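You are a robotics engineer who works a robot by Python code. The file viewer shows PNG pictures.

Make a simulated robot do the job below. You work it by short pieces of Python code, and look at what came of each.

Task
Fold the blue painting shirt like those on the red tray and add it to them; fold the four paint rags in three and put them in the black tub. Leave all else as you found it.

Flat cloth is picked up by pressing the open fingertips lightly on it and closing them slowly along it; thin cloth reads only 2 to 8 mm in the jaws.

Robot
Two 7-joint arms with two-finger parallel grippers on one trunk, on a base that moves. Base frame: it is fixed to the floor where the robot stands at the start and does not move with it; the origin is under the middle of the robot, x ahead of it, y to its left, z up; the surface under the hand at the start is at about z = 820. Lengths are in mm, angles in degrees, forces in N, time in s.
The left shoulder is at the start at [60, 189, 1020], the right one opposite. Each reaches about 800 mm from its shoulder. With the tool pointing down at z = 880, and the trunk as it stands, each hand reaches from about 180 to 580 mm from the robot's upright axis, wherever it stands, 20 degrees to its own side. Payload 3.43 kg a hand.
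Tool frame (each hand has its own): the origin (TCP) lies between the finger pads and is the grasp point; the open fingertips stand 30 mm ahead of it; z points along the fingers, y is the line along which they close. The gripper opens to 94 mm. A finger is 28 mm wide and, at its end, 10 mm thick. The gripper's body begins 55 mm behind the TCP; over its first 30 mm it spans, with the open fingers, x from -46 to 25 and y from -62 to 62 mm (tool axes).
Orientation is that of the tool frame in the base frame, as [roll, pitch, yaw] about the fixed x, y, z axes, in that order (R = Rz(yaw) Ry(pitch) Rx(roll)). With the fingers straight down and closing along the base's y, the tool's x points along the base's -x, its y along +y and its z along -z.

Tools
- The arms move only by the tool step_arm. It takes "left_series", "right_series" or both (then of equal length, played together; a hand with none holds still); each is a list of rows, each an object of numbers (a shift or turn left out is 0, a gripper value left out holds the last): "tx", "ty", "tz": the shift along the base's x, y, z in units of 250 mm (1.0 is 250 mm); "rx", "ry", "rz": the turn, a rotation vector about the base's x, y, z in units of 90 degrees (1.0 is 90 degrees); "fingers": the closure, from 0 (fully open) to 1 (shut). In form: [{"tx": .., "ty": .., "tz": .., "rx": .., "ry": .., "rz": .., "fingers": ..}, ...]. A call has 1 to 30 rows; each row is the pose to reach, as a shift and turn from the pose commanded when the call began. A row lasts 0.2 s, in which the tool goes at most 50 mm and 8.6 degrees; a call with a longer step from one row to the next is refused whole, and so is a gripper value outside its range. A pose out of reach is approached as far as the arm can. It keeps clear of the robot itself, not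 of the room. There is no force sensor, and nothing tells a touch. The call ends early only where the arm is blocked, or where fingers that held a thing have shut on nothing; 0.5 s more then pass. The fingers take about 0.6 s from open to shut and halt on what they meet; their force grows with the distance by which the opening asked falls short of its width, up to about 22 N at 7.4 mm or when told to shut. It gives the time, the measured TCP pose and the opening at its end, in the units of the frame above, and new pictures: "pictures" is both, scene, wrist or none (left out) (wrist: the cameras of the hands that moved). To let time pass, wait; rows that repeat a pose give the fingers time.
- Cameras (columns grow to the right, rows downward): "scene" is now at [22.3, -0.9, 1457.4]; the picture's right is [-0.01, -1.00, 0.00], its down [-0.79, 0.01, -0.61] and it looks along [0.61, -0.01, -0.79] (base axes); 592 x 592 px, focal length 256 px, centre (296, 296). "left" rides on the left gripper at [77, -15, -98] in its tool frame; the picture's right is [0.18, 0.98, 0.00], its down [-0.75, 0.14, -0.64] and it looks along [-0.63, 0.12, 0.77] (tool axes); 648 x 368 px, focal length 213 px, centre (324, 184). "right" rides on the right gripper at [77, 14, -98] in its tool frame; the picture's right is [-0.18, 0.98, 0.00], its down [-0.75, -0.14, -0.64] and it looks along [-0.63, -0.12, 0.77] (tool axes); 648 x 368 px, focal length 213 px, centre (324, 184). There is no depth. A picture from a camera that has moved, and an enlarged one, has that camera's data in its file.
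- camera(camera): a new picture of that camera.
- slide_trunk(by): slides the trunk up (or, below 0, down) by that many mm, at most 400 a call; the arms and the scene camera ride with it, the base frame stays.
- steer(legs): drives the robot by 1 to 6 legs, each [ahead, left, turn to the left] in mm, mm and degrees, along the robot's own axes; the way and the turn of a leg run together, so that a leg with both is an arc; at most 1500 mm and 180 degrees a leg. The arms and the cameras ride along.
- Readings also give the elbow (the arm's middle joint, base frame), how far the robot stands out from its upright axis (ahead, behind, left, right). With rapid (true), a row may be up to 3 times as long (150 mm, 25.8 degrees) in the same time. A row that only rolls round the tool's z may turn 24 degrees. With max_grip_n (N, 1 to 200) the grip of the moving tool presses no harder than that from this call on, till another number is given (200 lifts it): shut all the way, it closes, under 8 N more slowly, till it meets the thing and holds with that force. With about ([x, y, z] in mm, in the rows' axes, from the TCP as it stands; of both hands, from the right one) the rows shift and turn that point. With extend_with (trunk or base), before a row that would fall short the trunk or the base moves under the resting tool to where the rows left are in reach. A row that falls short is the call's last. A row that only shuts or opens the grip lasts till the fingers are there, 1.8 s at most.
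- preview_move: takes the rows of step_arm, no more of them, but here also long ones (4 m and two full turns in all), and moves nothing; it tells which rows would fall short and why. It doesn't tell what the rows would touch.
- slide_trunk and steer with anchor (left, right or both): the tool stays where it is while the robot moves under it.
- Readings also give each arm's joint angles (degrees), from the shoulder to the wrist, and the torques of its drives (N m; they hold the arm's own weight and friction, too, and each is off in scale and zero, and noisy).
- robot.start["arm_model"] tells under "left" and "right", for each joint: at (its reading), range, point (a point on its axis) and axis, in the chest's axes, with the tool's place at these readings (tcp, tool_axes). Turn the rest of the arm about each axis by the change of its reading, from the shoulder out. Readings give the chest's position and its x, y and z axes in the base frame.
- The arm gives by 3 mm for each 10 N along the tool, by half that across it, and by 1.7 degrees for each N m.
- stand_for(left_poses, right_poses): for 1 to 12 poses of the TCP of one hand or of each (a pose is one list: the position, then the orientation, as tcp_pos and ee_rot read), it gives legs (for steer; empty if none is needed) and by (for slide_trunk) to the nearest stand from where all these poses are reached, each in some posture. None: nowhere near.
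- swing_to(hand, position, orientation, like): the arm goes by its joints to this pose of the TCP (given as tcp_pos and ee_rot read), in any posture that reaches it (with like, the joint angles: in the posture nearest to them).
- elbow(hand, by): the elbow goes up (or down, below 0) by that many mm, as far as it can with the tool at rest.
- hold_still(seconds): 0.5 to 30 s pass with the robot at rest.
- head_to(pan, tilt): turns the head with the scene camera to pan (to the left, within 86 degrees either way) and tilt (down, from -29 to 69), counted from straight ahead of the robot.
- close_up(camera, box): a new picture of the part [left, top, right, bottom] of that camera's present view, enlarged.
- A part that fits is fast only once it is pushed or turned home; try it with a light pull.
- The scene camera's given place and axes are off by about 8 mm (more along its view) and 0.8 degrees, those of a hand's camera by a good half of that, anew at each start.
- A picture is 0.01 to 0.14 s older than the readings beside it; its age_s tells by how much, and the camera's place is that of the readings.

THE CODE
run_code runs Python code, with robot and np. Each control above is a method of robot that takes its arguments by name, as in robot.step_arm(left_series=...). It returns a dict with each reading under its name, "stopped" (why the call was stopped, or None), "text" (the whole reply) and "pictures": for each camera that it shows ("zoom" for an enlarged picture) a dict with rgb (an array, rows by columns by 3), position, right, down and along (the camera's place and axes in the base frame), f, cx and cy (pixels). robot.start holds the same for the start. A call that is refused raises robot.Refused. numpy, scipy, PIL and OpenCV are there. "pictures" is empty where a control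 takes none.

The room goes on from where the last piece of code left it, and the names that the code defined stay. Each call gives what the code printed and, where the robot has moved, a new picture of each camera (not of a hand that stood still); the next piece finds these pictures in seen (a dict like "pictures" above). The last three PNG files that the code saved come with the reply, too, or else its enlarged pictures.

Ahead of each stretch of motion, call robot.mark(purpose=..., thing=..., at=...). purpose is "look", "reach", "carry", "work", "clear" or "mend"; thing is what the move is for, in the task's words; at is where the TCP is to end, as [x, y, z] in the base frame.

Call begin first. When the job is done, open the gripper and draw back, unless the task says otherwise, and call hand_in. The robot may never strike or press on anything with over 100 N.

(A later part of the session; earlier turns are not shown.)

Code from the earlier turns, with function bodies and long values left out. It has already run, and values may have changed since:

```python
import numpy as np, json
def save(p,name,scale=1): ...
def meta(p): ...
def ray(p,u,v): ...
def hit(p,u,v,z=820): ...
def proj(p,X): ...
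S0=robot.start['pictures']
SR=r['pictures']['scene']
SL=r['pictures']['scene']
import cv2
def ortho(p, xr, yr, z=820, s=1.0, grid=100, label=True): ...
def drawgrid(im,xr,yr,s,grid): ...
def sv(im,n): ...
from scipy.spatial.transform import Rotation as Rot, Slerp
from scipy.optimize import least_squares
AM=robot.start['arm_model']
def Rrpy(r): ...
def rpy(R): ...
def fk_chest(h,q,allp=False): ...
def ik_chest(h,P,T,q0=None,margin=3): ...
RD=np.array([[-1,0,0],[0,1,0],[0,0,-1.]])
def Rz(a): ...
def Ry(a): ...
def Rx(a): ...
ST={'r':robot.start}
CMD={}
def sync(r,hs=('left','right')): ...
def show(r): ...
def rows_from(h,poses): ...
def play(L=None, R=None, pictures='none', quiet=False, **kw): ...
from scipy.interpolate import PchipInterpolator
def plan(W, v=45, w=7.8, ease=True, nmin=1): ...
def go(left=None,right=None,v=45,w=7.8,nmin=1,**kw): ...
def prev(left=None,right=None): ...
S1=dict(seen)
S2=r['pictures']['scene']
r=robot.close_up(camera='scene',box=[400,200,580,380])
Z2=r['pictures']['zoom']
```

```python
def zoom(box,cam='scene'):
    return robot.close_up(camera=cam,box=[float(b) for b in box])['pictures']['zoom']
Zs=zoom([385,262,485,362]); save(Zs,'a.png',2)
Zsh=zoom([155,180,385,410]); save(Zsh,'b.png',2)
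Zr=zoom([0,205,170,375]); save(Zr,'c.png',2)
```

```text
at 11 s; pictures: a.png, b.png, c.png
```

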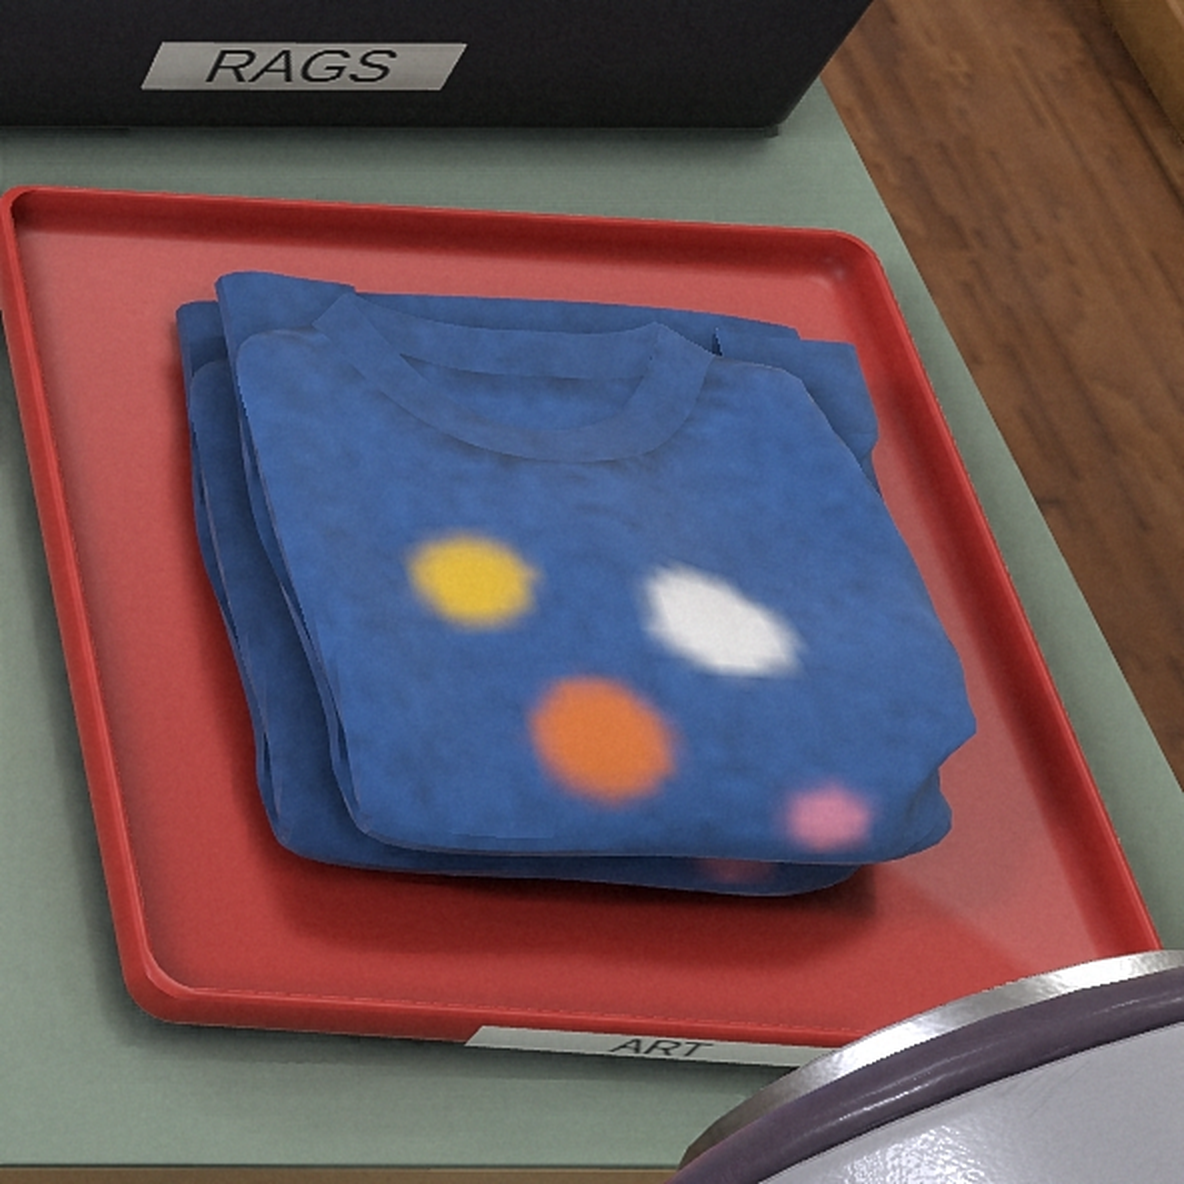

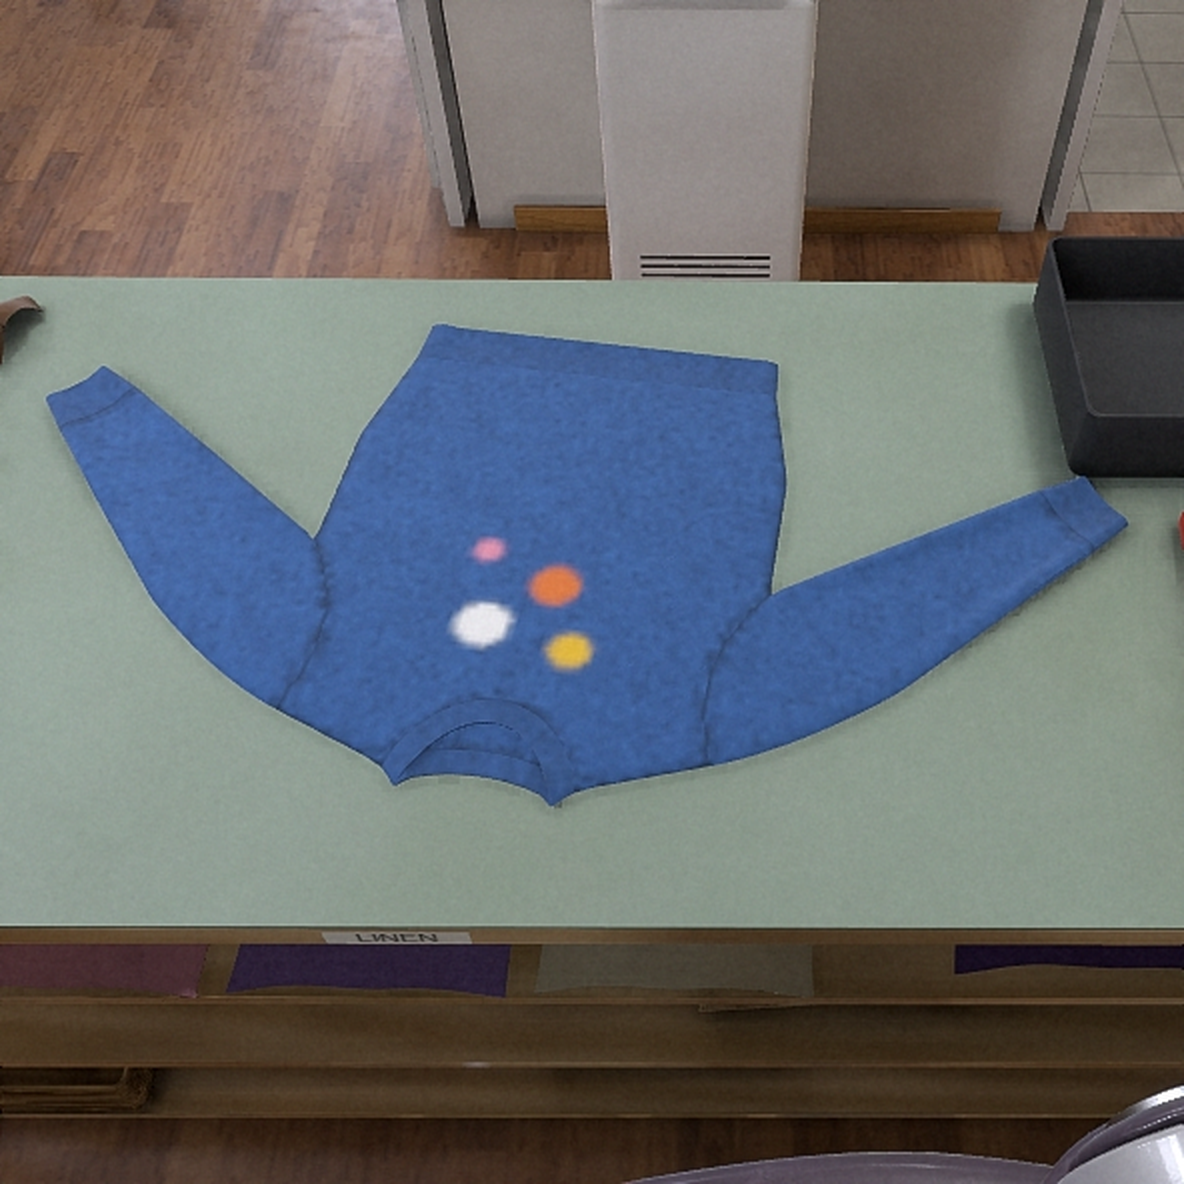

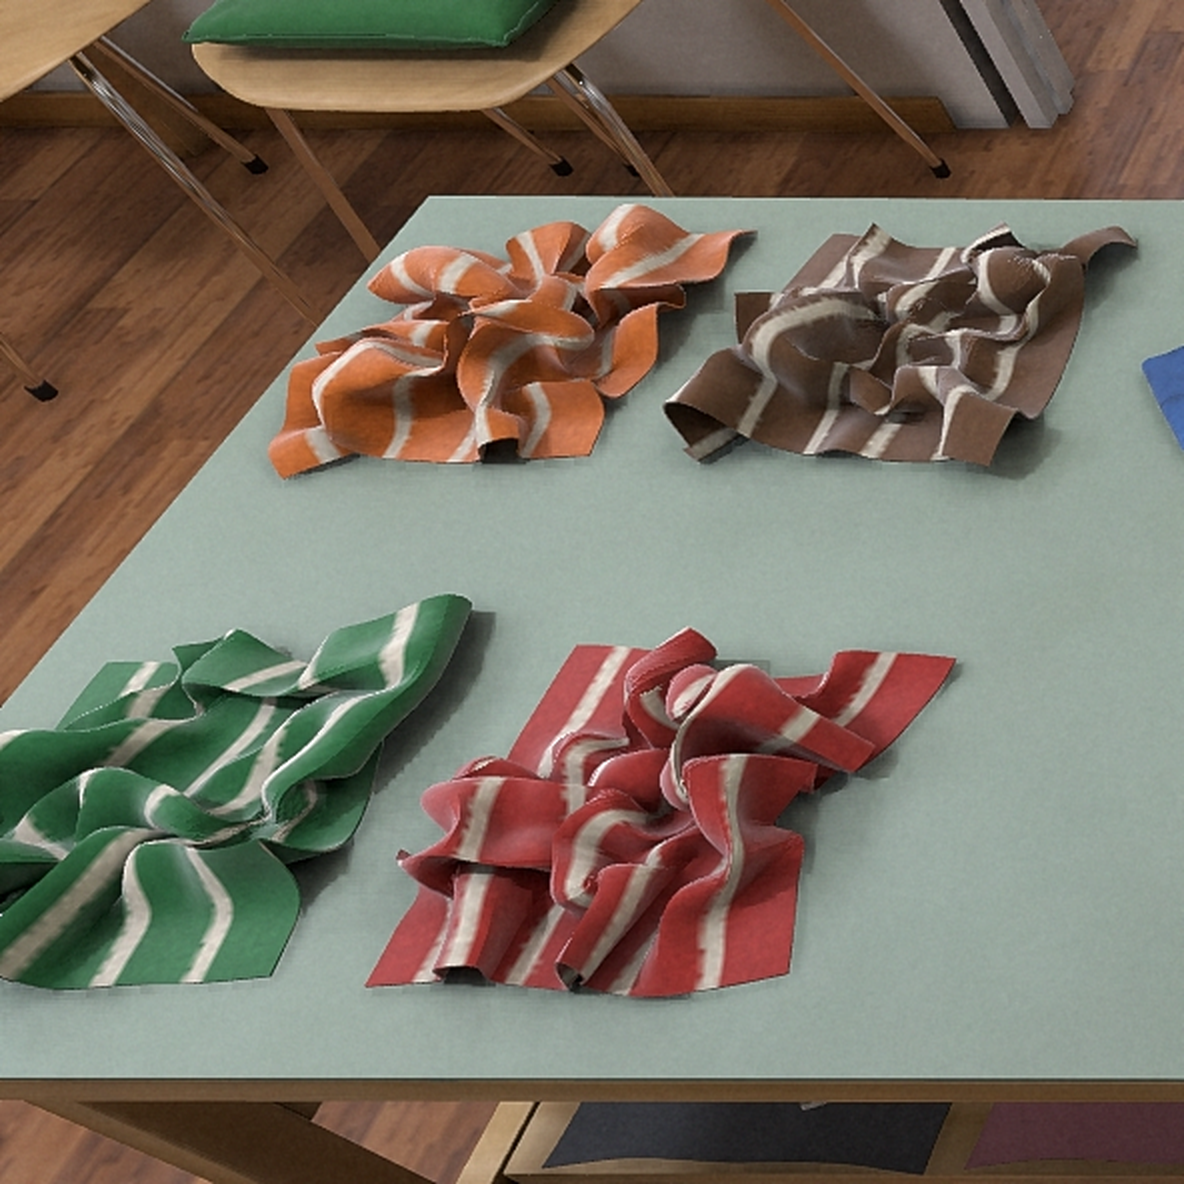

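```python
def crop(p,c,r=20,k=8):
    im=np.pad(p['rgb'],((r+2,r+2),(r+2,r+2),(0,0)))
    u,v=int(round(c[0])),int(round(c[1]))
    t=im[v+2:v+2+2*r,u+2:u+2+2*r]
    t=cv2.resize(t,None,fx=k,fy=k,interpolation=cv2.INTER_CUBIC)
    a=(int((c[0]-u+r)*k),int((c[1]-v+r)*k))
    cv2.drawMarker(t,a,(255,255,0),cv2.MARKER_CROSS,14,1)
    return t
def dotc(p,c,r):
    u,v=int(c[0]),int(c[1]); t=p['rgb'][v-r:v+r+1,u-r:u+r+1].astype(float)
    w=t[...,0]-np.percentile(t[...,0],15); w=w>0.5*w.max()
    n,l=cv2.connectedComponents(w.astype(np.uint8)); k=l[r,r]
    ys,xs=np.nonzero(l==k); return (xs.mean()+u-r+0.5,ys.mean()+v-r+0.5)
def corner(p,c,r=5):
    g=p['rgb'].astype(np.float32); g=(g[...,1]-0.6*g[...,2])
    pt=np.array([[[c[0]-0.5,c[1]-0.5]]],np.float32)
    cv2.cornerSubPix(np.ascontiguousarray(g),pt,(r,r),(-1,-1),(3,30,0.01)); return tuple(pt[0,0]+0.5)
OBS=[]  # cam, picture, name, uv
def add(cam,p,name,c,r=None):
    if r: c=dotc(p,c,r)
    OBS.append((cam,p,name,np.array(c,float)))
for n,c in dict(pink=(283,256),orange=(296,265),white=(279,270),yellow=(297,279)).items(): add('scene',S0['scene'],n,c,8)
for n,c in dict(pink=(455,340),orange=(464,358),white=(442,351),yellow=(457,372)).items(): add('scene',SL,n,c,9)
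for n,c in dict(pink=(107,350),orange=(129,350),white=(112,367),yellow=(138,363)).items(): add('scene',SR,n,c,9)
for n,c in dict(pink=(437,362),orange=(445,379),white=(426,373),yellow=(438,392)).items(): add('scene',S1['scene'],n,c,8)
for n,c in dict(pink=(244,275),orange=(277,293),white=(241,312),yellow=(284,325)).items(): add('scene',Zsh,n,c,20)
add('left',S1['left'],'white',(267,163),12); add('left',S1['left'],'pink',(263,186),8)
add('right',S1['right'],'orange',(397,184),8)
for n,c in dict(colL=(197,392),colR=(277,402.5),hemL=(217.5,162),hemR=(389,182),cuffRo=(564.5,261.5),cuffRi=(542.5,238),pitR=(386,298),cuffLo=(23,199),cuffLi=(52.5,183)).items(): add('scene',Zsh,n,c)
for n,c in dict(colR=(289,309.5),hemL=(278.3,211),hemR=(350.3,227.3),cuffRo=(426.5,269.5)).items(): add('scene',S0['scene'],n,c)
for n,c in dict(colL=(306,115),colR=(248.5,85),cuffRo=(4,127),pitR=(162,143)).items(): add('left',S1['left'],n,c)
for n,c in dict(colL=(300,152),colR=(221,115),pitR=(113,185)).items(): add('left',S0['left'],n,c)
for n,c in dict(colL=(464,120),colR=(413,113),pitR=(335,182)).items(): add('right',S1['right'],n,c)
for n,c in dict(colL=(508,156)).items(): add('right',S0['right'],n,c)
# finger tip corners
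for c in [(246,117),(396,143)]: pass
tiles=[crop(p,c,12,8) for cam,p,n,c in OBS if n not in('pink','orange','white','yellow')]
while len(tiles)%6: tiles.append(np.zeros_like(tiles[0]))
sv(np.vstack([np.hstack(tiles[i:i+6]) for i in range(0,len(tiles),6)]),'a.png')
print([(cam,n) for cam,p,n,c in OBS if n not in('pink','orange','white','yellow')])
# nominal finger tips in wrist cams and scene
def tips(r,h):
    P=np.array(r[h+'_tcp_pos']);R=Rrpy(r[h+'_ee_rot']);o=r[h+'_opening']/2
    return [P+R@np.array([x,s*y,30]) for s in(1,-1) for x in(-14,14) for y in (o,o+10)]
ims=[]
for h in('left','right'):
    im=cv2.resize(S0[h]['rgb'][90:260,160:500],None,fx=3.5,fy=3.5,interpolation=cv2.INTER_CUBIC)
    for X in tips(robot.start,h):
        uv=(proj(S0[h],X)-[160,90])*3.5; cv2.circle(im,tuple(uv.astype(int).tolist()),3,(255,255,0),-1)
    ims.append(im)
sv(np.vstack(ims),'b.png')
im=cv2.resize(S0['scene']['rgb'][260:340,195:415],None,fx=6,fy=6,interpolation=cv2.INTER_CUBIC)
for h in('left','right'):
    for X in tips(robot.start,h):
        uv=(proj(S0['scene'],X)-[195,260])*6; cv2.circle(im,tuple(uv.astype(int).tolist()),2,(255,255,0),-1)
sv(im,'c.png')
```

```text
[('scene', 'colL'), ('scene', 'colR'), ('scene', 'hemL'), ('scene', 'hemR'), ('scene', 'cuffRo'), ('scene', 'cuffRi'), ('scene', 'pitR'), ('scene', 'cuffLo'), ('scene', 'cuffLi'), ('scene', 'colR'), ('scene', 'hemL'), ('scene', 'hemR'), ('scene', 'cuffRo'), ('left', 'colL'), ('left', 'colR'), ('left', 'cuffRo'), ('left', 'pitR'), ('left', 'colL'), ('left', 'colR'), ('left', 'pitR'), ('right', 'colL'), ('right', 'colR'), ('right', 'pitR'), ('right', 'colL')]
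at 11 s; pictures: a.png, b.png, c.png
```

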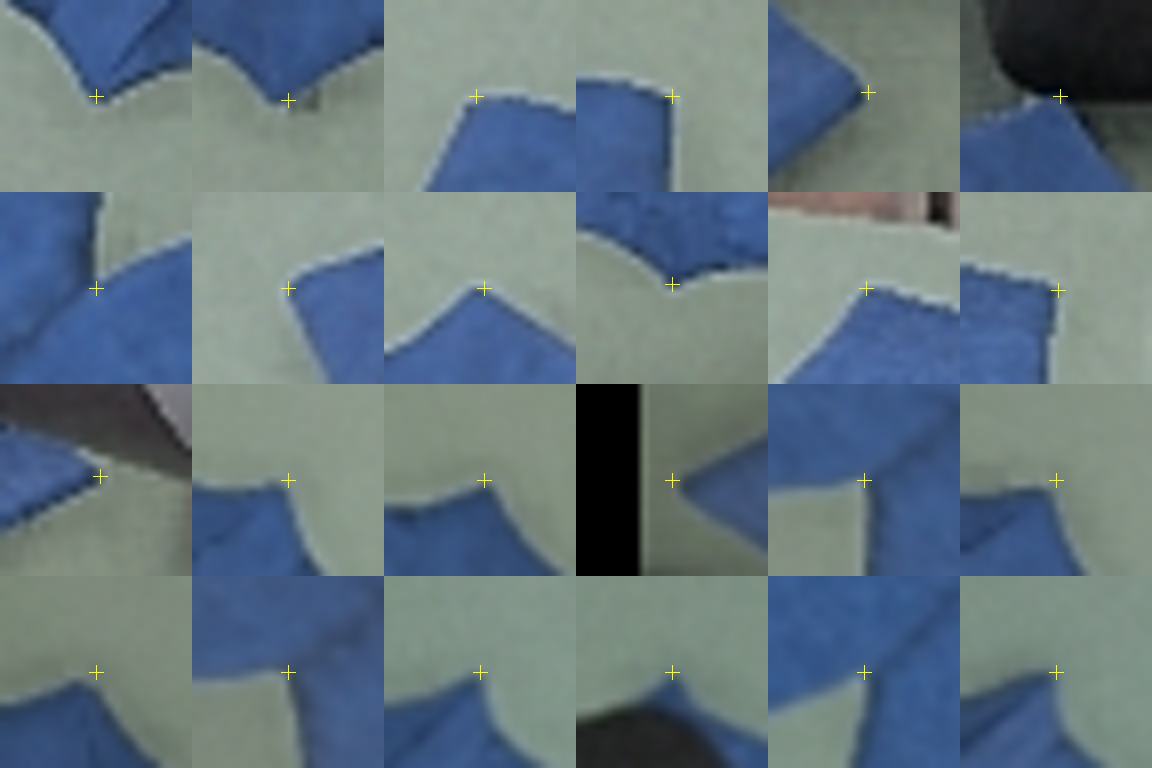

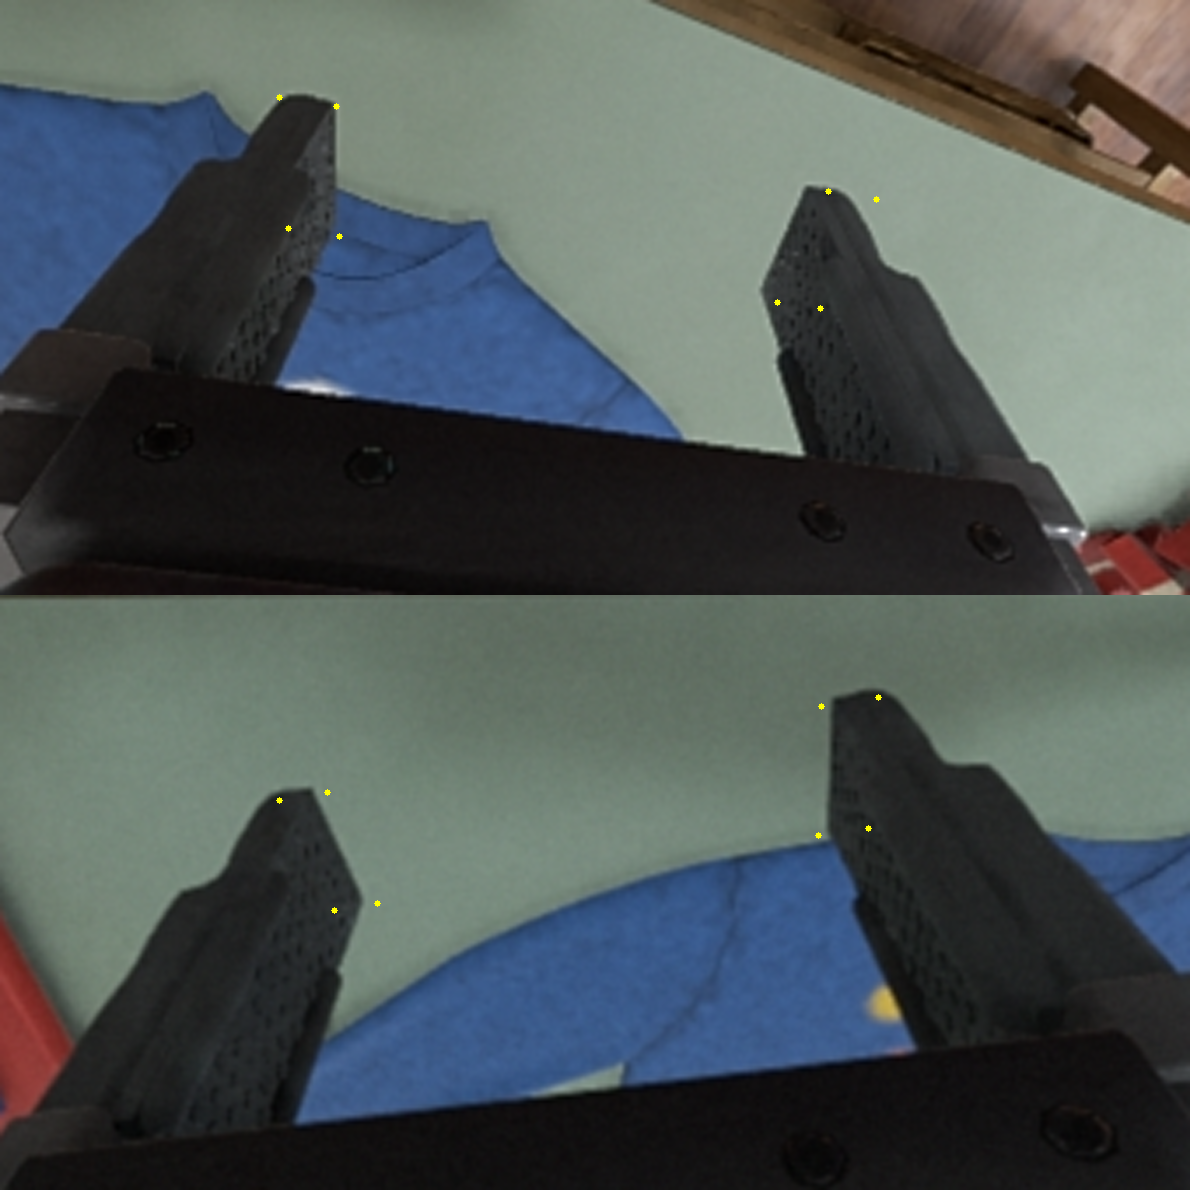

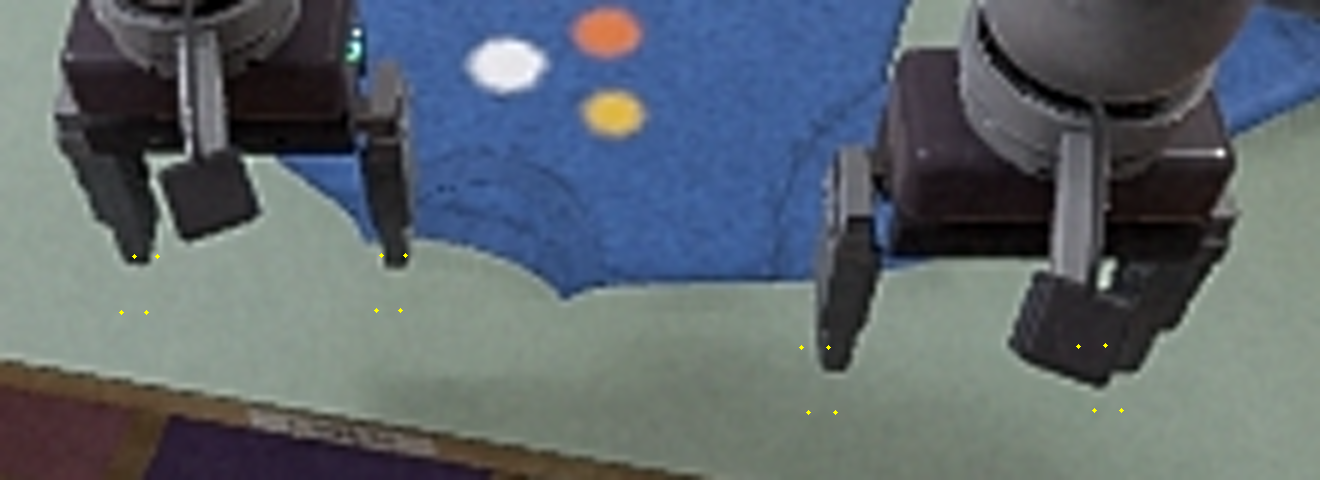

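```python
KN=[] # cam, picture, X, uv, sigma
def toolpt(r,h,x): return np.array(r[h+'_tcp_pos'])+Rrpy(r[h+'_ee_rot'])@np.array(x,float)
s=robot.start
for h,L in (('left',[((14,-47,30),(335,101)),((-14,-47,30),(333,225)),((14,47,30),(808,187)),((-14,47,30),(762,290))]),
            ('right',[((14,-47,30),(312,194)),((-14,-47,30),(361,305)),((14,47,30),(833,103)),((-14,47,30),(829,235))])):
    for x,uv in L: KN.append((h,S0[h],toolpt(s,h,x),np.array(uv)/3.5+[160,90],1.0))
for h,x,uv in (('left',(14,52,30),(138,264)),('left',(14,-52,30),(396,267)),('right',(14,52,30),(836,369)),('right',(14,-52,30),(1125,370))):
    KN.append(('scene',S0['scene'],toolpt(s,h,x),np.array(uv)/6+[195,260],1.5))
CAL={c:np.zeros(6) for c in('scene','left','right')}
def fix(p,cam='scene',c=None):
    c=CAL[cam] if c is None else c
    B=np.array([p['right'],p['down'],p['along']]).T
    U,_,Vt=np.linalg.svd(B); B=U@Vt
    B2=B@Rot.from_rotvec(c[3:],degrees=True).as_matrix()
    q=dict(p); q['position']=np.array(p['position'])+B@c[:3]; q['right'],q['down'],q['along']=B2.T
    return q
def bundle():
    names=sorted({o[2] for o in OBS})
    x0=np.r_[np.zeros(18),822.]
    for n in names:
        o=[o for o in OBS if o[2]==n][0]; x0=np.r_[x0,hit(o[1],*o[3])[:2]]
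    ci={'scene':0,'left':6,'right':12}
    def f(x):
        res=[]
        for cam,p,n,uv in OBS:
            i=19+2*names.index(n); res+=list((proj(fix(p,cam,x[ci[cam]:ci[cam]+6]),[x[i],x[i+1],x[18]])-uv)/(0.7 if cam=='scene' else 1.5)/(max(1,p['f']/400)))
        for cam,p,X,uv,sg in KN: res+=list((proj(fix(p,cam,x[ci[cam]:ci[cam]+6]),X)-uv)/sg)
        res+=list(x[:6]/[8,8,12,.8,.8,.8])+list(x[6:12]/[5,5,6,.6,.6,.6])+list(x[12:18]/[5,5,6,.6,.6,.6])+[(x[18]-823)/15]
        return np.array(res)
    r=least_squares(f,x0); x=r.x
    sd=np.sqrt(np.diag(np.linalg.inv(r.jac.T@r.jac)))
    print('rms',np.sqrt(np.mean(r.fun**2)),'z',x[18],sd[18])
    for c in ci: CAL[c]=x[ci[c]:ci[c]+6]; print(c,CAL[c].round(2),sd[ci[c]:ci[c]+6].round(2))
    print({n:x[19+2*i:21+2*i].round(0).tolist() for i,n in enumerate(names)},sd[19:].round(1))
    print(r.fun.round(1))
bundle()
```

```text
rms 0.431945085786811 z 818.9088167637786 3.1016925378746594
scene [-1.42  7.13 10.43 -1.03 -0.33 -1.24] [3.19 2.84 1.71 0.21 0.26 0.11]
left [ 1.63  2.43 -4.86 -0.02  0.28 -0.43] [0.87 1.03 1.08 0.34 0.28 0.24]
right [ 0.92 -1.13  7.64 -0.36 -0.07 -0.12] [0.96 0.88 0.91 0.31 0.32 0.27]
{'colL': [469.0, 121.0], 'colR': [436.0, 20.0], 'cuffLi': [903.0, 346.0], 'cuffLo': [873.0, 389.0], 'cuffRi': [654.0, -414.0], 'cuffRo': [602.0, -431.0], 'hemL': [911.0, 76.0], 'hemR': [815.0, -203.0], 'orange': [613.0, 1.0], 'pink': [655.0, 46.0], 'pitR': [579.0, -151.0], 'white': [588.0, 55.0], 'yellow': [555.0, -3.0]} [2.4 1.5 2.1 1.3 5.7 4.  5.4 4.  4.2 3.8 3.6 3.6 5.8 3.1 5.1 3.2 3.2 1.9
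 3.5 2.  3.2 2.3 3.1 1.8 2.9 1.7]
[ 0.2  0.3 -0.2 -0.1 -0.1 -0.2 -0.   0.1 -0.  -0.3 -0.  -0.2 -0.1 -0.2
 -0.1 -0.3 -0.1 -0.   0.1  0.   0.  -0.   0.   0.   0.  -0.3  0.1 -0.1
  0.  -0.3 -0.  -0.1  0.3  0.   0.4  0.1  0.3  0.1  0.4  0.1  0.1 -0.5
  0.2 -0.5  0.3 -0.4 -0.6  0.2 -0.8  0.3 -0.   0.  -0.   0.1  0.2  0.3
  0.  -0.  -0.2 -0.2 -0.  -0.  -0.  -0.  -0.1  0.3  0.  -0.   0.  -0.1
  0.4  0.4 -0.2 -0.1 -0.  -0.1  0.5  0.7 -0.2 -0.1 -0.1  0.2 -1.   0.4
 -0.4 -0.2 -0.2  0.2 -0.1  0.4  0.7  0.2 -0.5 -0.2 -0.1 -0.5  0.8  0.1
  0.3 -0.5 -0.4  1.  -0.6 -0.9  1.2  0.8 -0.  -0.6 -0.4  0.8  0.1 -0.7
 -0.  -0.5 -0.1  0.5  0.2  0.9 -0.2  0.9  0.9 -1.3 -0.4 -1.5  0.3  0.5
 -0.8 -0.   0.5 -0.7  0.2 -0.2  1.3 -0.6 -0.1 -0.2 -0.3]
at 11 s; pictures: none, as the robot has not moved
```

```python
ZT=819.
a=hit(fix(Zr),0/2,1079/2,ZT); b=hit(fix(Zs),600/2,1166/2,ZT); c=hit(fix(Zsh),592/2,927/2,ZT)
print(a,b,c)
d=(a-b)[:2]; TH=np.degrees(np.arctan2(-d[0],d[1])); print('table heading',TH)
RT=Rz(TH); ex=RT[:,0]
E0=np.mean([a@ex,b@ex,c@ex]); print([a@ex,b@ex,c@ex])
OT=ex*E0  # table frame: x from the front edge inward, y to the left, z as base
def T2B(p): p=np.array(p,float); return p@RT.T+OT
def B2T(p): return (np.array(p,float)-OT)@RT
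def tpic(p,cam='scene'):
    q=fix(p,cam); q['position']=B2T(q['position'])
    for k in('right','down','along'): q[k]=q[k]@RT
    return q
def th(p,u,v,z=None,cam='scene'): return hit(tpic(p,cam),u,v,ZT if z is None else z)
sv(ortho(tpic(S2),(-50,650),(-900,1000),z=ZT,s=0.7),'a.png')
sv(ortho(tpic(Zsh),(0,620),(-560,300),z=ZT+3,s=1.5,grid=50),'b.png')
# stack height from white dot etc
def tri(obs):
    A=np.zeros((3,3));bb=np.zeros(3)
    for q,uv in obs:
        d=ray(q,*uv);M=np.eye(3)-np.outer(d,d);A+=M;bb+=M@q['position']
    X=np.linalg.solve(A,bb); return X,[np.round(proj(q,X)-uv,1) for q,uv in obs]
for n,a_,b_,c_ in (('yellow',(236,290),(137,160),(77,207)),('orange',(301,369),(108,135),(31,181)),('white',(359,311),(97,153),(22,202))):
    print(n,tri([(tpic(Zs),a_),(tpic(S1['right'],'right'),b_),(tpic(S0['right'],'right'),c_)]))
print('pink',tri([(tpic(Zs),(413,409)),(tpic(S1['right'],'right'),(69,124))]))
print('far edge',th(Zsh,300,140),th(Zr,214,98))
```

```text
[490.05913192 826.48102927 819.        ] [ 261.93330965 -506.97704231  819.        ] [350.05456415   4.26853732 819.        ]
table heading -9.708084721930343
[np.float64(343.6731027663875), np.float64(343.67310276638744), np.float64(344.3218754807326)]
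yellow (array([ 146.02475276, -445.52333526,  872.06889636]), [array([1.9, 6.6]), array([-0.3,  0.3]), array([1.6, 2. ])])
orange (array([  91.24592009, -461.02778876,  877.09082171]), [array([0.9, 8.1]), array([0.2, 1. ]), array([0.7, 1.9])])
white (array([ 127.04741504, -504.46865337,  878.59460567]), [array([1.3, 8.2]), array([0.2, 1.2]), array([0.8, 1.6])])
pink (array([  68.46747779, -510.38772076,  880.01192102]), [array([-0.6,  3.2]), array([-0.1,  1. ])])
far edge [599.86047922  91.47214625 819.        ] [ 600.88078449 1036.21332987  819.        ]
at 11 s; pictures: a.png, b.png
```

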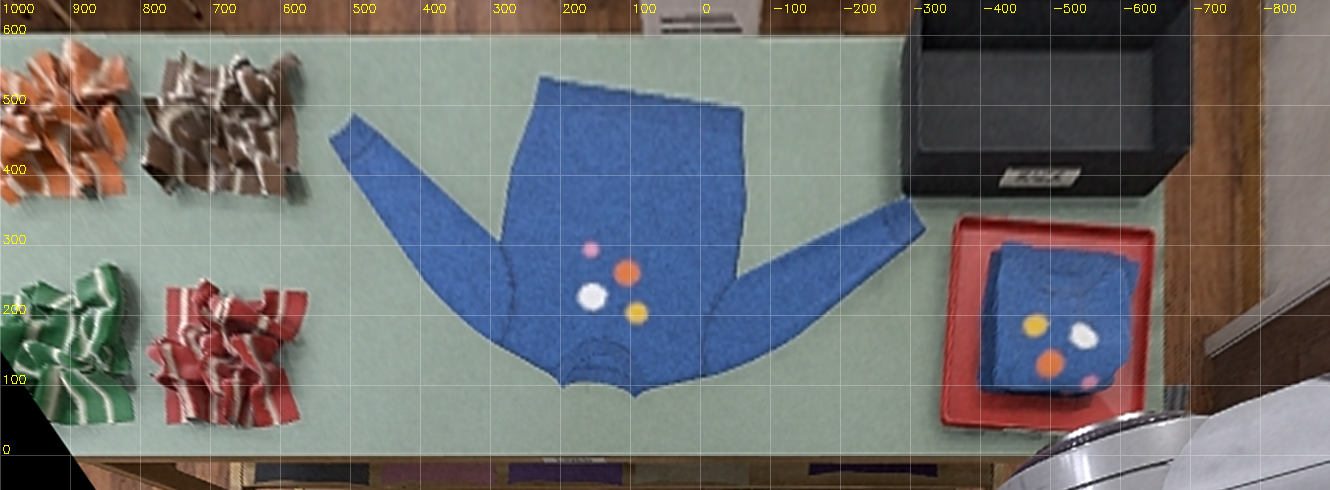

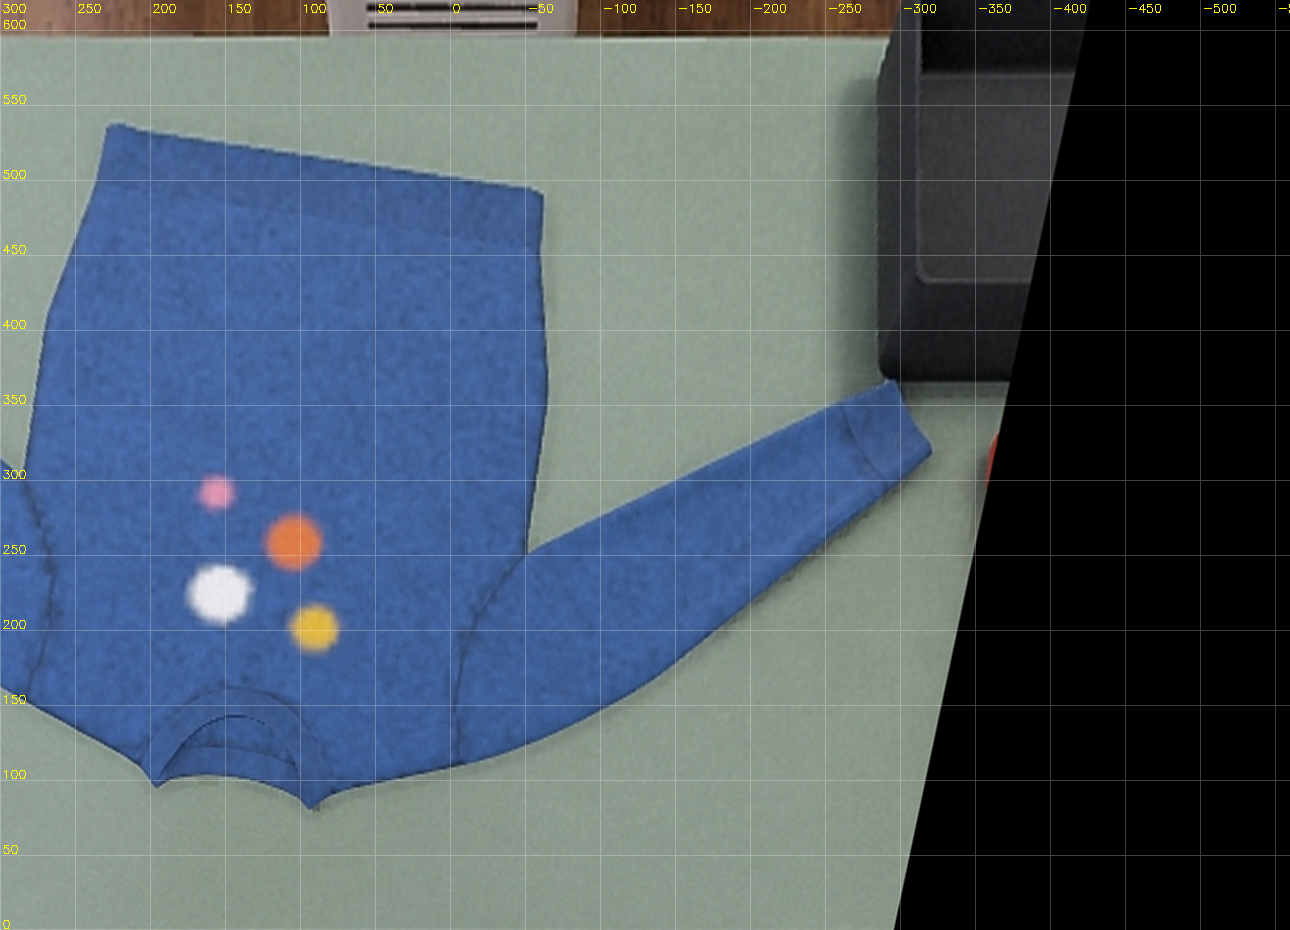

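```python
sv(ortho(tpic(Zs),(0,360),(-680,-300),z=868,s=3,grid=50),'a.png')
P=lambda u,v: th(Zsh,u/2,v/2,ZT+2)[:2]
SH={k:P(*v) for k,v in dict(colL=(394,784),colR=(554,805),hemL=(435,324),hemR=(778,364),cuffRo=(1129,523),cuffRi=(1085,476),pitR=(772,596),pitL=(316,540),cuffLo=(46,398),cuffLi=(105,366),shL=(277,707),shR=(710,765),sideL=(360,440),sideR=(787,480),pink=(488,549),white=(482,623),orange=(555,585),yellow=(568,650)).items()}
c0=(SH['colL']+SH['colR'])/2; ax=(SH['hemL']+SH['hemR'])/2-c0; print('len',np.linalg.norm(ax),'angle',np.degrees(np.arctan2(ax[1],ax[0]))); ax/=np.linalg.norm(ax); ay=np.array([-ax[1],ax[0]])
for k,v in SH.items(): print(k,v.round(0),np.round([(v-c0)@ax,(v-c0)@ay]))
Zs2=zoom([395,280,440,340]); save(Zs2,'b.png',1.5)
sv(ortho(tpic(Zr),(0,620),(500,1100),z=ZT+5,s=2,grid=50),'c.png')
```

```text
len 430.49759098827366 angle -8.239049403697862
colL [ 97. 197.] [-0. 53.]
colR [82. 92.] [  0. -53.]
hemL [539. 228.] [433. 147.]
hemR [492. -62.] [ 428. -147.]
cuffRo [ 321. -322.] [ 296. -429.]
cuffRi [ 368. -297.] [ 339. -397.]
pitR [251. -52.] [ 188. -171.]
pitL [301. 285.] [189. 169.]
cuffLo [448. 529.] [300. 432.]
cuffLi [486. 492.] [342. 401.]
shL [156. 284.] [ 45. 148.]
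shR [112.  -8.] [  44. -148.]
sideL [403. 269.] [293. 168.]
sideR [363. -66.] [ 301. -169.]
pink [293. 157.] [200.  41.]
white [226. 154.] [134.  29.]
orange [260. 105.] [174. -15.]
yellow [203.  92.] [120. -36.]
at 11 s; pictures: a.png, b.png, c.png
```

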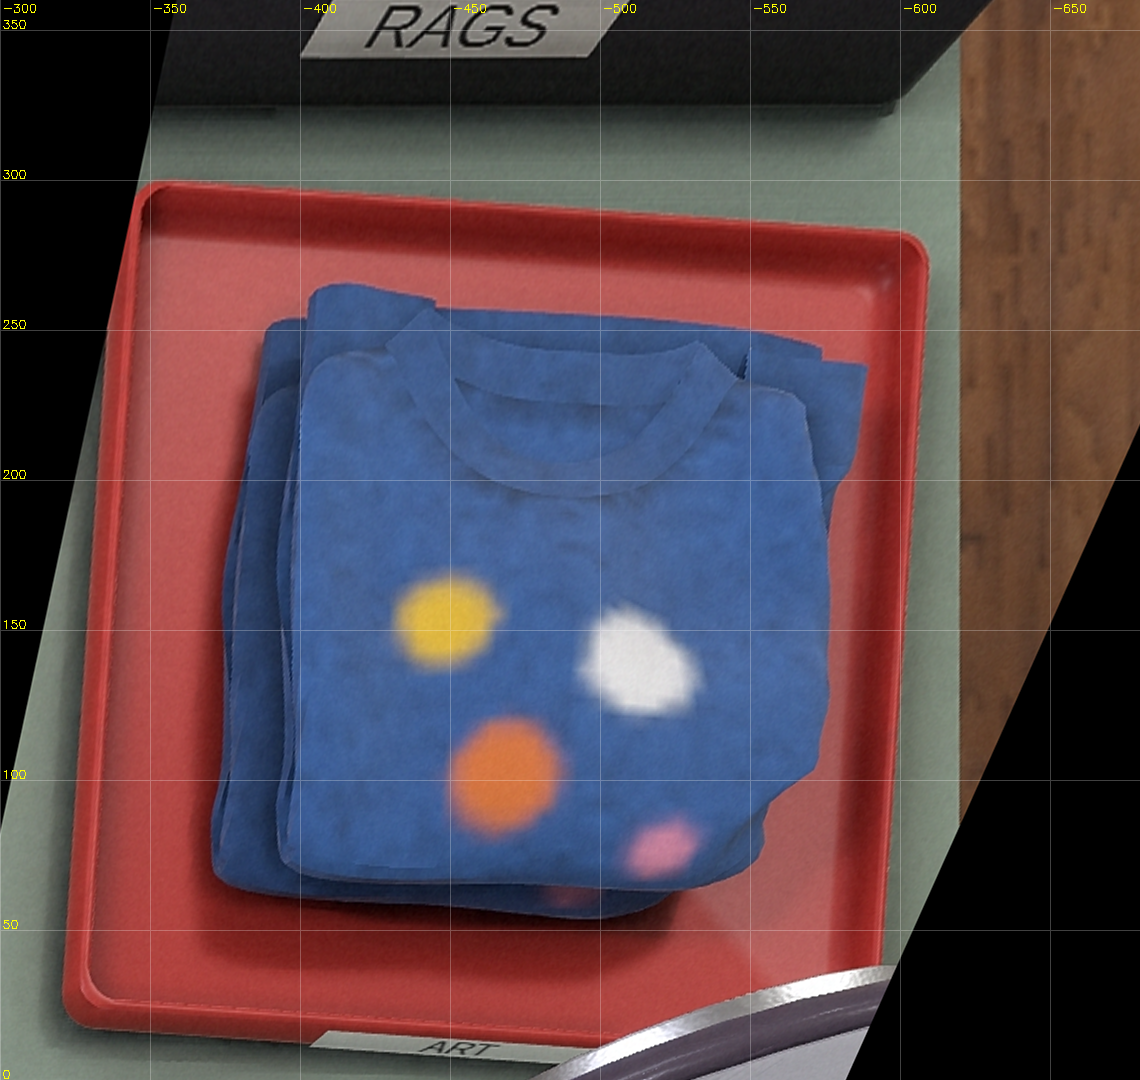

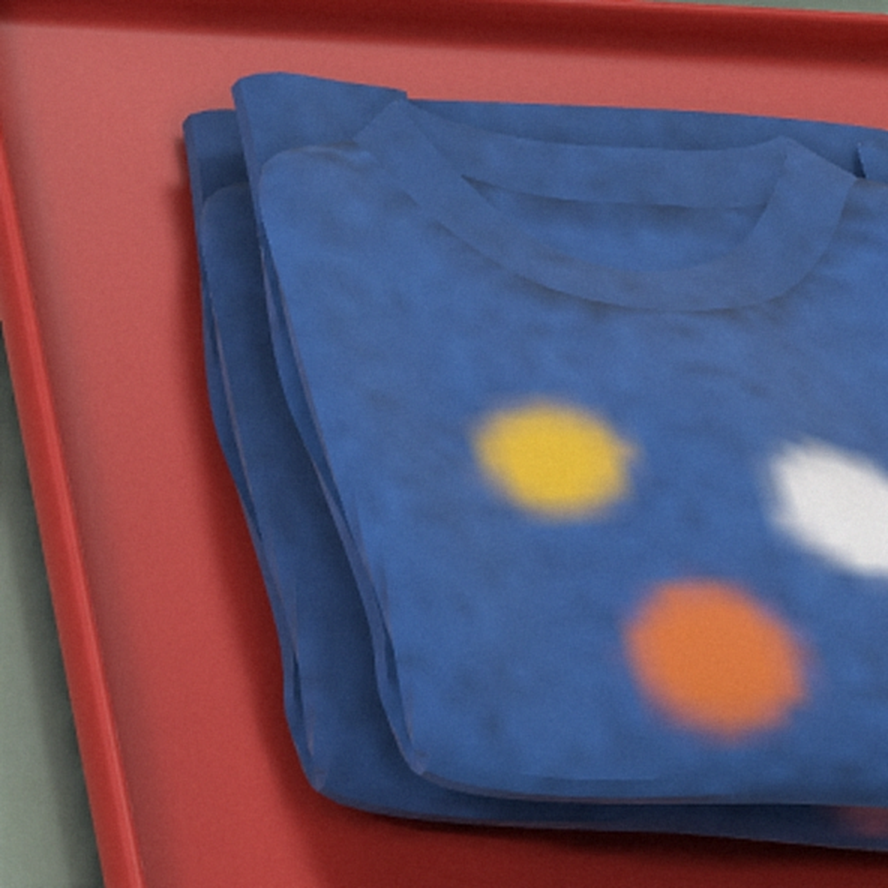

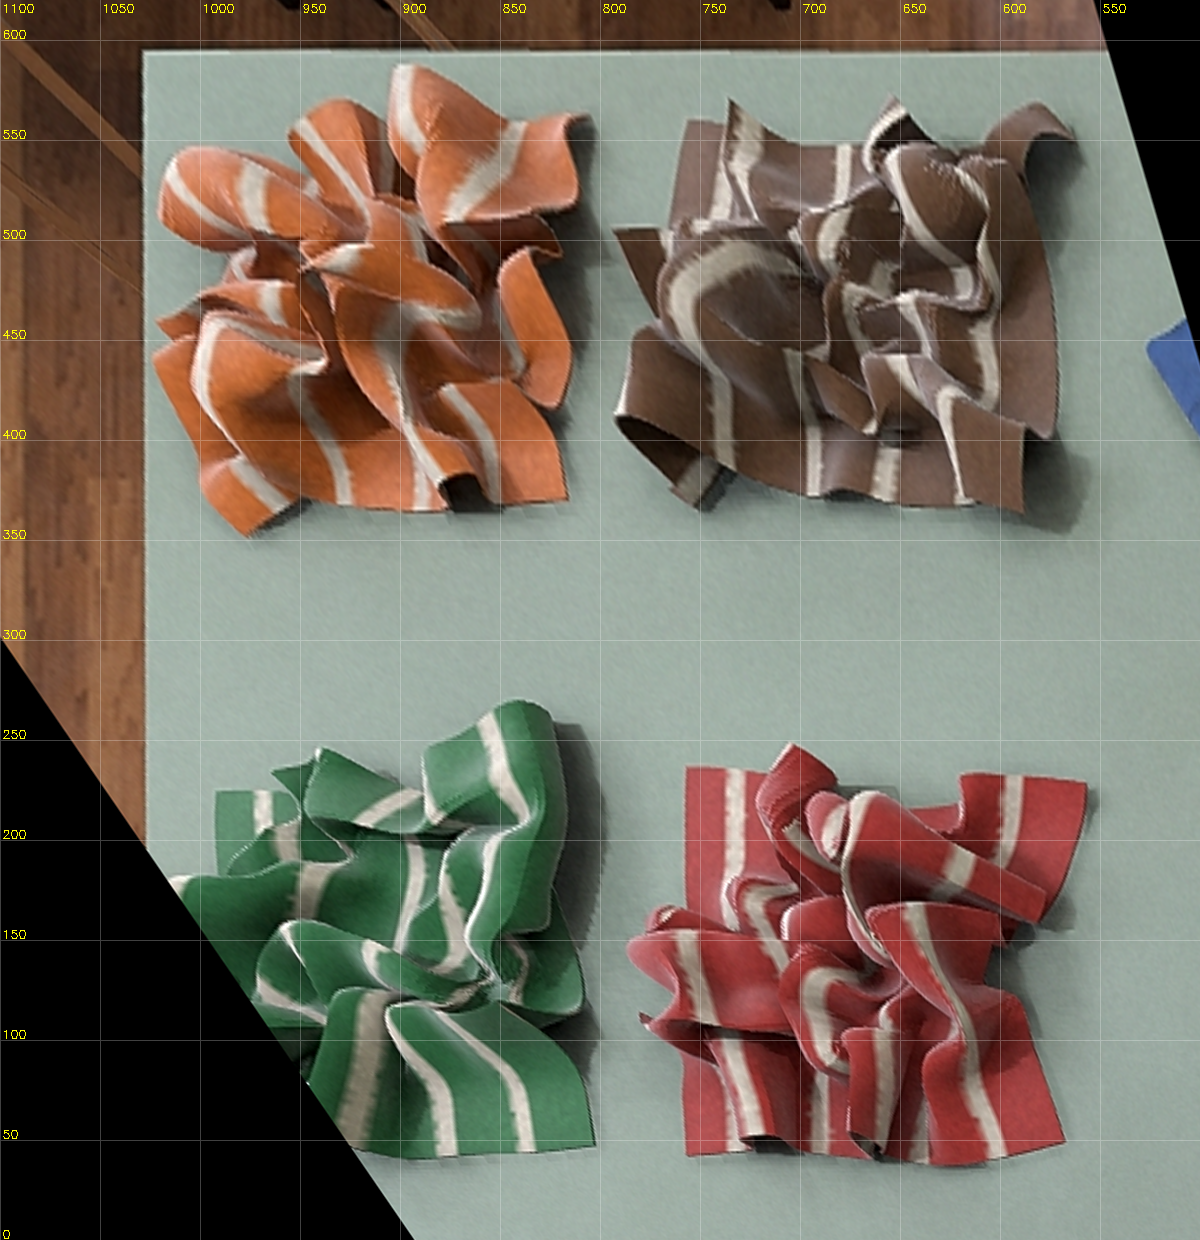

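```python
def ori(yaw,tilt=0,tdir=0): return Rz(tdir)@Ry(-tilt)@Rz(-tdir)@Rz(yaw)@RD
def rp(x,y,z,yaw=0,tilt=0,tdir=0,f=None):
    # finger tip pose in the robot's own frame (as it stands now)
    bx,by,hd=ST['r']['robot x, y, heading']
    R=Rz(hd)@ori(yaw,tilt,tdir); return (Rz(hd)@np.array([x,y,z],float)+[bx,by,0]-30*R[:,2],R,f)
def tp(x,y,z,yaw=0,tilt=0,tdir=0,f=None):
    # finger tip pose in the table frame; z above the table
    R=RT@ori(yaw,tilt,tdir); return (T2B([x,y,ZT+z])-30*R[:,2],R,f)
def test(Ls,Rs): print(prev([rp(*a) for a in Ls],[rp(*a) for a in Rs]),'\n')
pre_L=[(400,200,950,0)]; pre_R=[(400,-200,950,0)]
# in line, 296 apart
for y in (150,80,0,-100,-200):
    print('wide',y); test(pre_L+[(620,max(y,100),900,0,25,0),(620,y,900,0,25,-20)],pre_R+[(330,-200,900,0),(330,y,900,0)])
# in line, close
for y in (0,-50,50):
  for t in (0,20):
    print('close',y,t); test(pre_L+[(400,y+150,850,0,t,0),(400,y,850,0,t,0)],pre_R+[(530,-200,850,90),(530,y-150,850,170),(530,y,850,179)])
```

```text
wide 150
every row is in reach 

wide 80
every row is in reach 

wide 0
every row is in reach 

wide -100
every row is in reach 

wide -200
every row is in reach 

close 0 0
Traceback (most recent call last):
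  File "code12", line 18, in <module>
    print('close',y,t); test(pre_L+[(400,y+150,850,0,t,0),(400,y,850,0,t,0)],pre_R+[(530,-200,850,90),(530,y-150,850,170),(530,y,850,179)])
                        ~~~~^^^^^^^^^^^^^^^^^^^^^^^^^^^^^^^^^^^^^^^^^^^^^^^^^^^^^^^^^^^^^^^^^^^^^^^^^^^^^^^^^^^^^^^^^^^^^^^^^^^^^^^^^^^^^^^
  File "code12", line 10, in test
    def test(Ls,Rs): print(prev([rp(*a) for a in Ls],[rp(*a) for a in Rs]),'\n')
                           ~~~~^^^^^^^^^^^^^^^^^^^^^^^^^^^^^^^^^^^^^^^^^^^
  File "code5", line 69, in prev
    return robot.preview_move(**a)['text']
           ~~~~~~~~~~~~~~~~~~^^^^^
Refused: give rows for one hand, or as many for the one as for the other
at 11 s; pictures: scene
```

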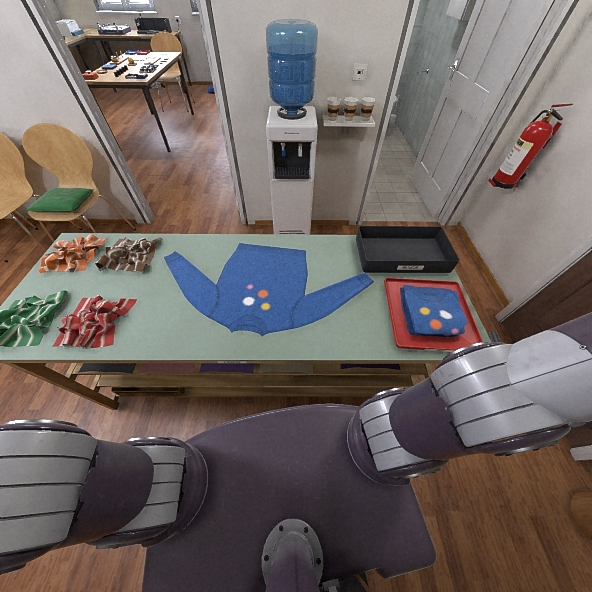

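```python
def test(Ls,Rs):
    n=max(len(Ls),len(Rs)); Ls=Ls+[Ls[-1]]*(n-len(Ls)); Rs=Rs+[Rs[-1]]*(n-len(Rs))
    print(prev([rp(*a) for a in Ls],[rp(*a) for a in Rs]),'\n')
print('sanity: hands in the same place'); test(pre_L+[(400,20,900,0)],pre_R+[(400,-20,900,0)])
for y in (0,-60,60):
  for t in (0,20):
    print('close',y,t); test(pre_L+[(530,200,850,-90),(530,y+150,850,-150),(530,y,850,-175)],pre_R+[(400,-200,850,0,t,0),(400,y-150,850,0,t,0),(400,y,850,0,t,0)])
print('close, both cameras to robot'); test(pre_L+[(530,200,850,0),(530,150,850,0),(530,0,850,0)],pre_R+[(400,-200,850,0,20,0),(400,-150,850,0,20,0),(400,0,850,0,20,0)])
# IK map: highest tip z for trunk heights
def reach(h,x,y,z,yaw,tilt,tdir,ch):
    R=ori(yaw,tilt,tdir); return ik_chest(h,np.array([x,y,z-ch])-30*R[:,2],R)
for ch in (1200,1300,1350,1400):
    for nm,a in (('near R',('right',330,100,0,0,0)),('near R t20',('right',330,100,0,20,45)),('far L t20',('left',620,100,0,20,0)),('far L t35',('left',620,100,0,35,0)),('far L end',('left',620,-200,0,35,-30)),('far L -100',('left',620,-100,0,30,-30))):
        ok=[z for z in range(820,1400,40) if reach(a[0],a[1],a[2],z,a[3],a[4],a[5],ch)[0]<2]
        print(ch,nm,(min(ok),max(ok)) if ok else None)
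```

```text
sanity: hands in the same place
left hand would fall short: row 2 (row 2: the arm would meet the other arm; short by 23.0 mm and 0.0 degrees; another posture of the arm reaches the last pose; with extend_with the robot looks for a place from which the rows are in reach)
right hand would fall short: row 2 (row 2: the arm would meet the other arm; short by 12.0 mm and 0.0 degrees; another posture of the arm reaches the last pose; with extend_with the robot looks for a place from which the rows are in reach) 

close 0 0
left hand would fall short: row 3, 4 (row 3: joint 7 at its end (1 is at the shoulder); short by 8.0 mm and 40.0 degrees; another posture of the arm reaches the last pose; with extend_with the robot looks for a place from which the rows are in reach) 

close 0 20
left hand would fall short: row 3, 4 (row 3: joint 7 at its end (1 is at the shoulder); short by 8.0 mm and 40.0 degrees; another posture of the arm reaches the last pose; with extend_with the robot looks for a place from which the rows are in reach) 

close -60 0
left hand would fall short: row 3, 4 (row 3: joint 7 at its end (1 is at the shoulder); short by 18.0 mm and 46.0 degrees; another posture of the arm reaches the last pose; with extend_with the robot looks for a place from which the rows are in reach) 

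close -60 20
left hand would fall short: row 3, 4 (row 3: joint 7 at its end (1 is at the shoulder); short by 18.0 mm and 46.0 degrees; another posture of the arm reaches the last pose; with extend_with the robot looks for a place from which the rows are in reach) 

close 60 0
left hand would fall short: row 3, 4 (row 3: joint 7 at its end (1 is at the shoulder); short by 0.0 mm and 35.0 degrees; another posture of the arm reaches the last pose; with extend_with the robot looks for a place from which the rows are in reach) 

close 60 20
left hand would fall short: row 3, 4 (row 3: joint 7 at its end (1 is at the shoulder); short by 0.0 mm and 35.0 degrees; another posture of the arm reaches the last pose; with extend_with the robot looks for a place from which the rows are in reach) 

close, both cameras to robot
every row is in reach 

1200 near R (820, 1100)
1200 near R t20 (820, 1220)
1200 far L t20 (820, 1140)
1200 far L t35 (820, 1300)
1200 far L end (820, 1180)
1200 far L -100 (820, 1180)
1300 near R (820, 1180)
1300 near R t20 (820, 1340)
1300 far L t20 (820, 1260)
1300 far L t35 (820, 1380)
1300 far L end (900, 1260)
1300 far L -100 (820, 1300)
1350 near R (820, 1220)
1350 near R t20 (820, 1380)
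1350 far L t20 (820, 1300)
1350 far L t35 (820, 1380)
1350 far L end (940, 1340)
1350 far L -100 (860, 1340)
1400 near R (820, 1300)
1400 near R t20 (820, 1380)
1400 far L t20 (860, 1340)
1400 far L t35 (820, 1380)
1400 far L end (980, 1380)
1400 far L -100 (900, 1380)
at 11 s; pictures: scene
```

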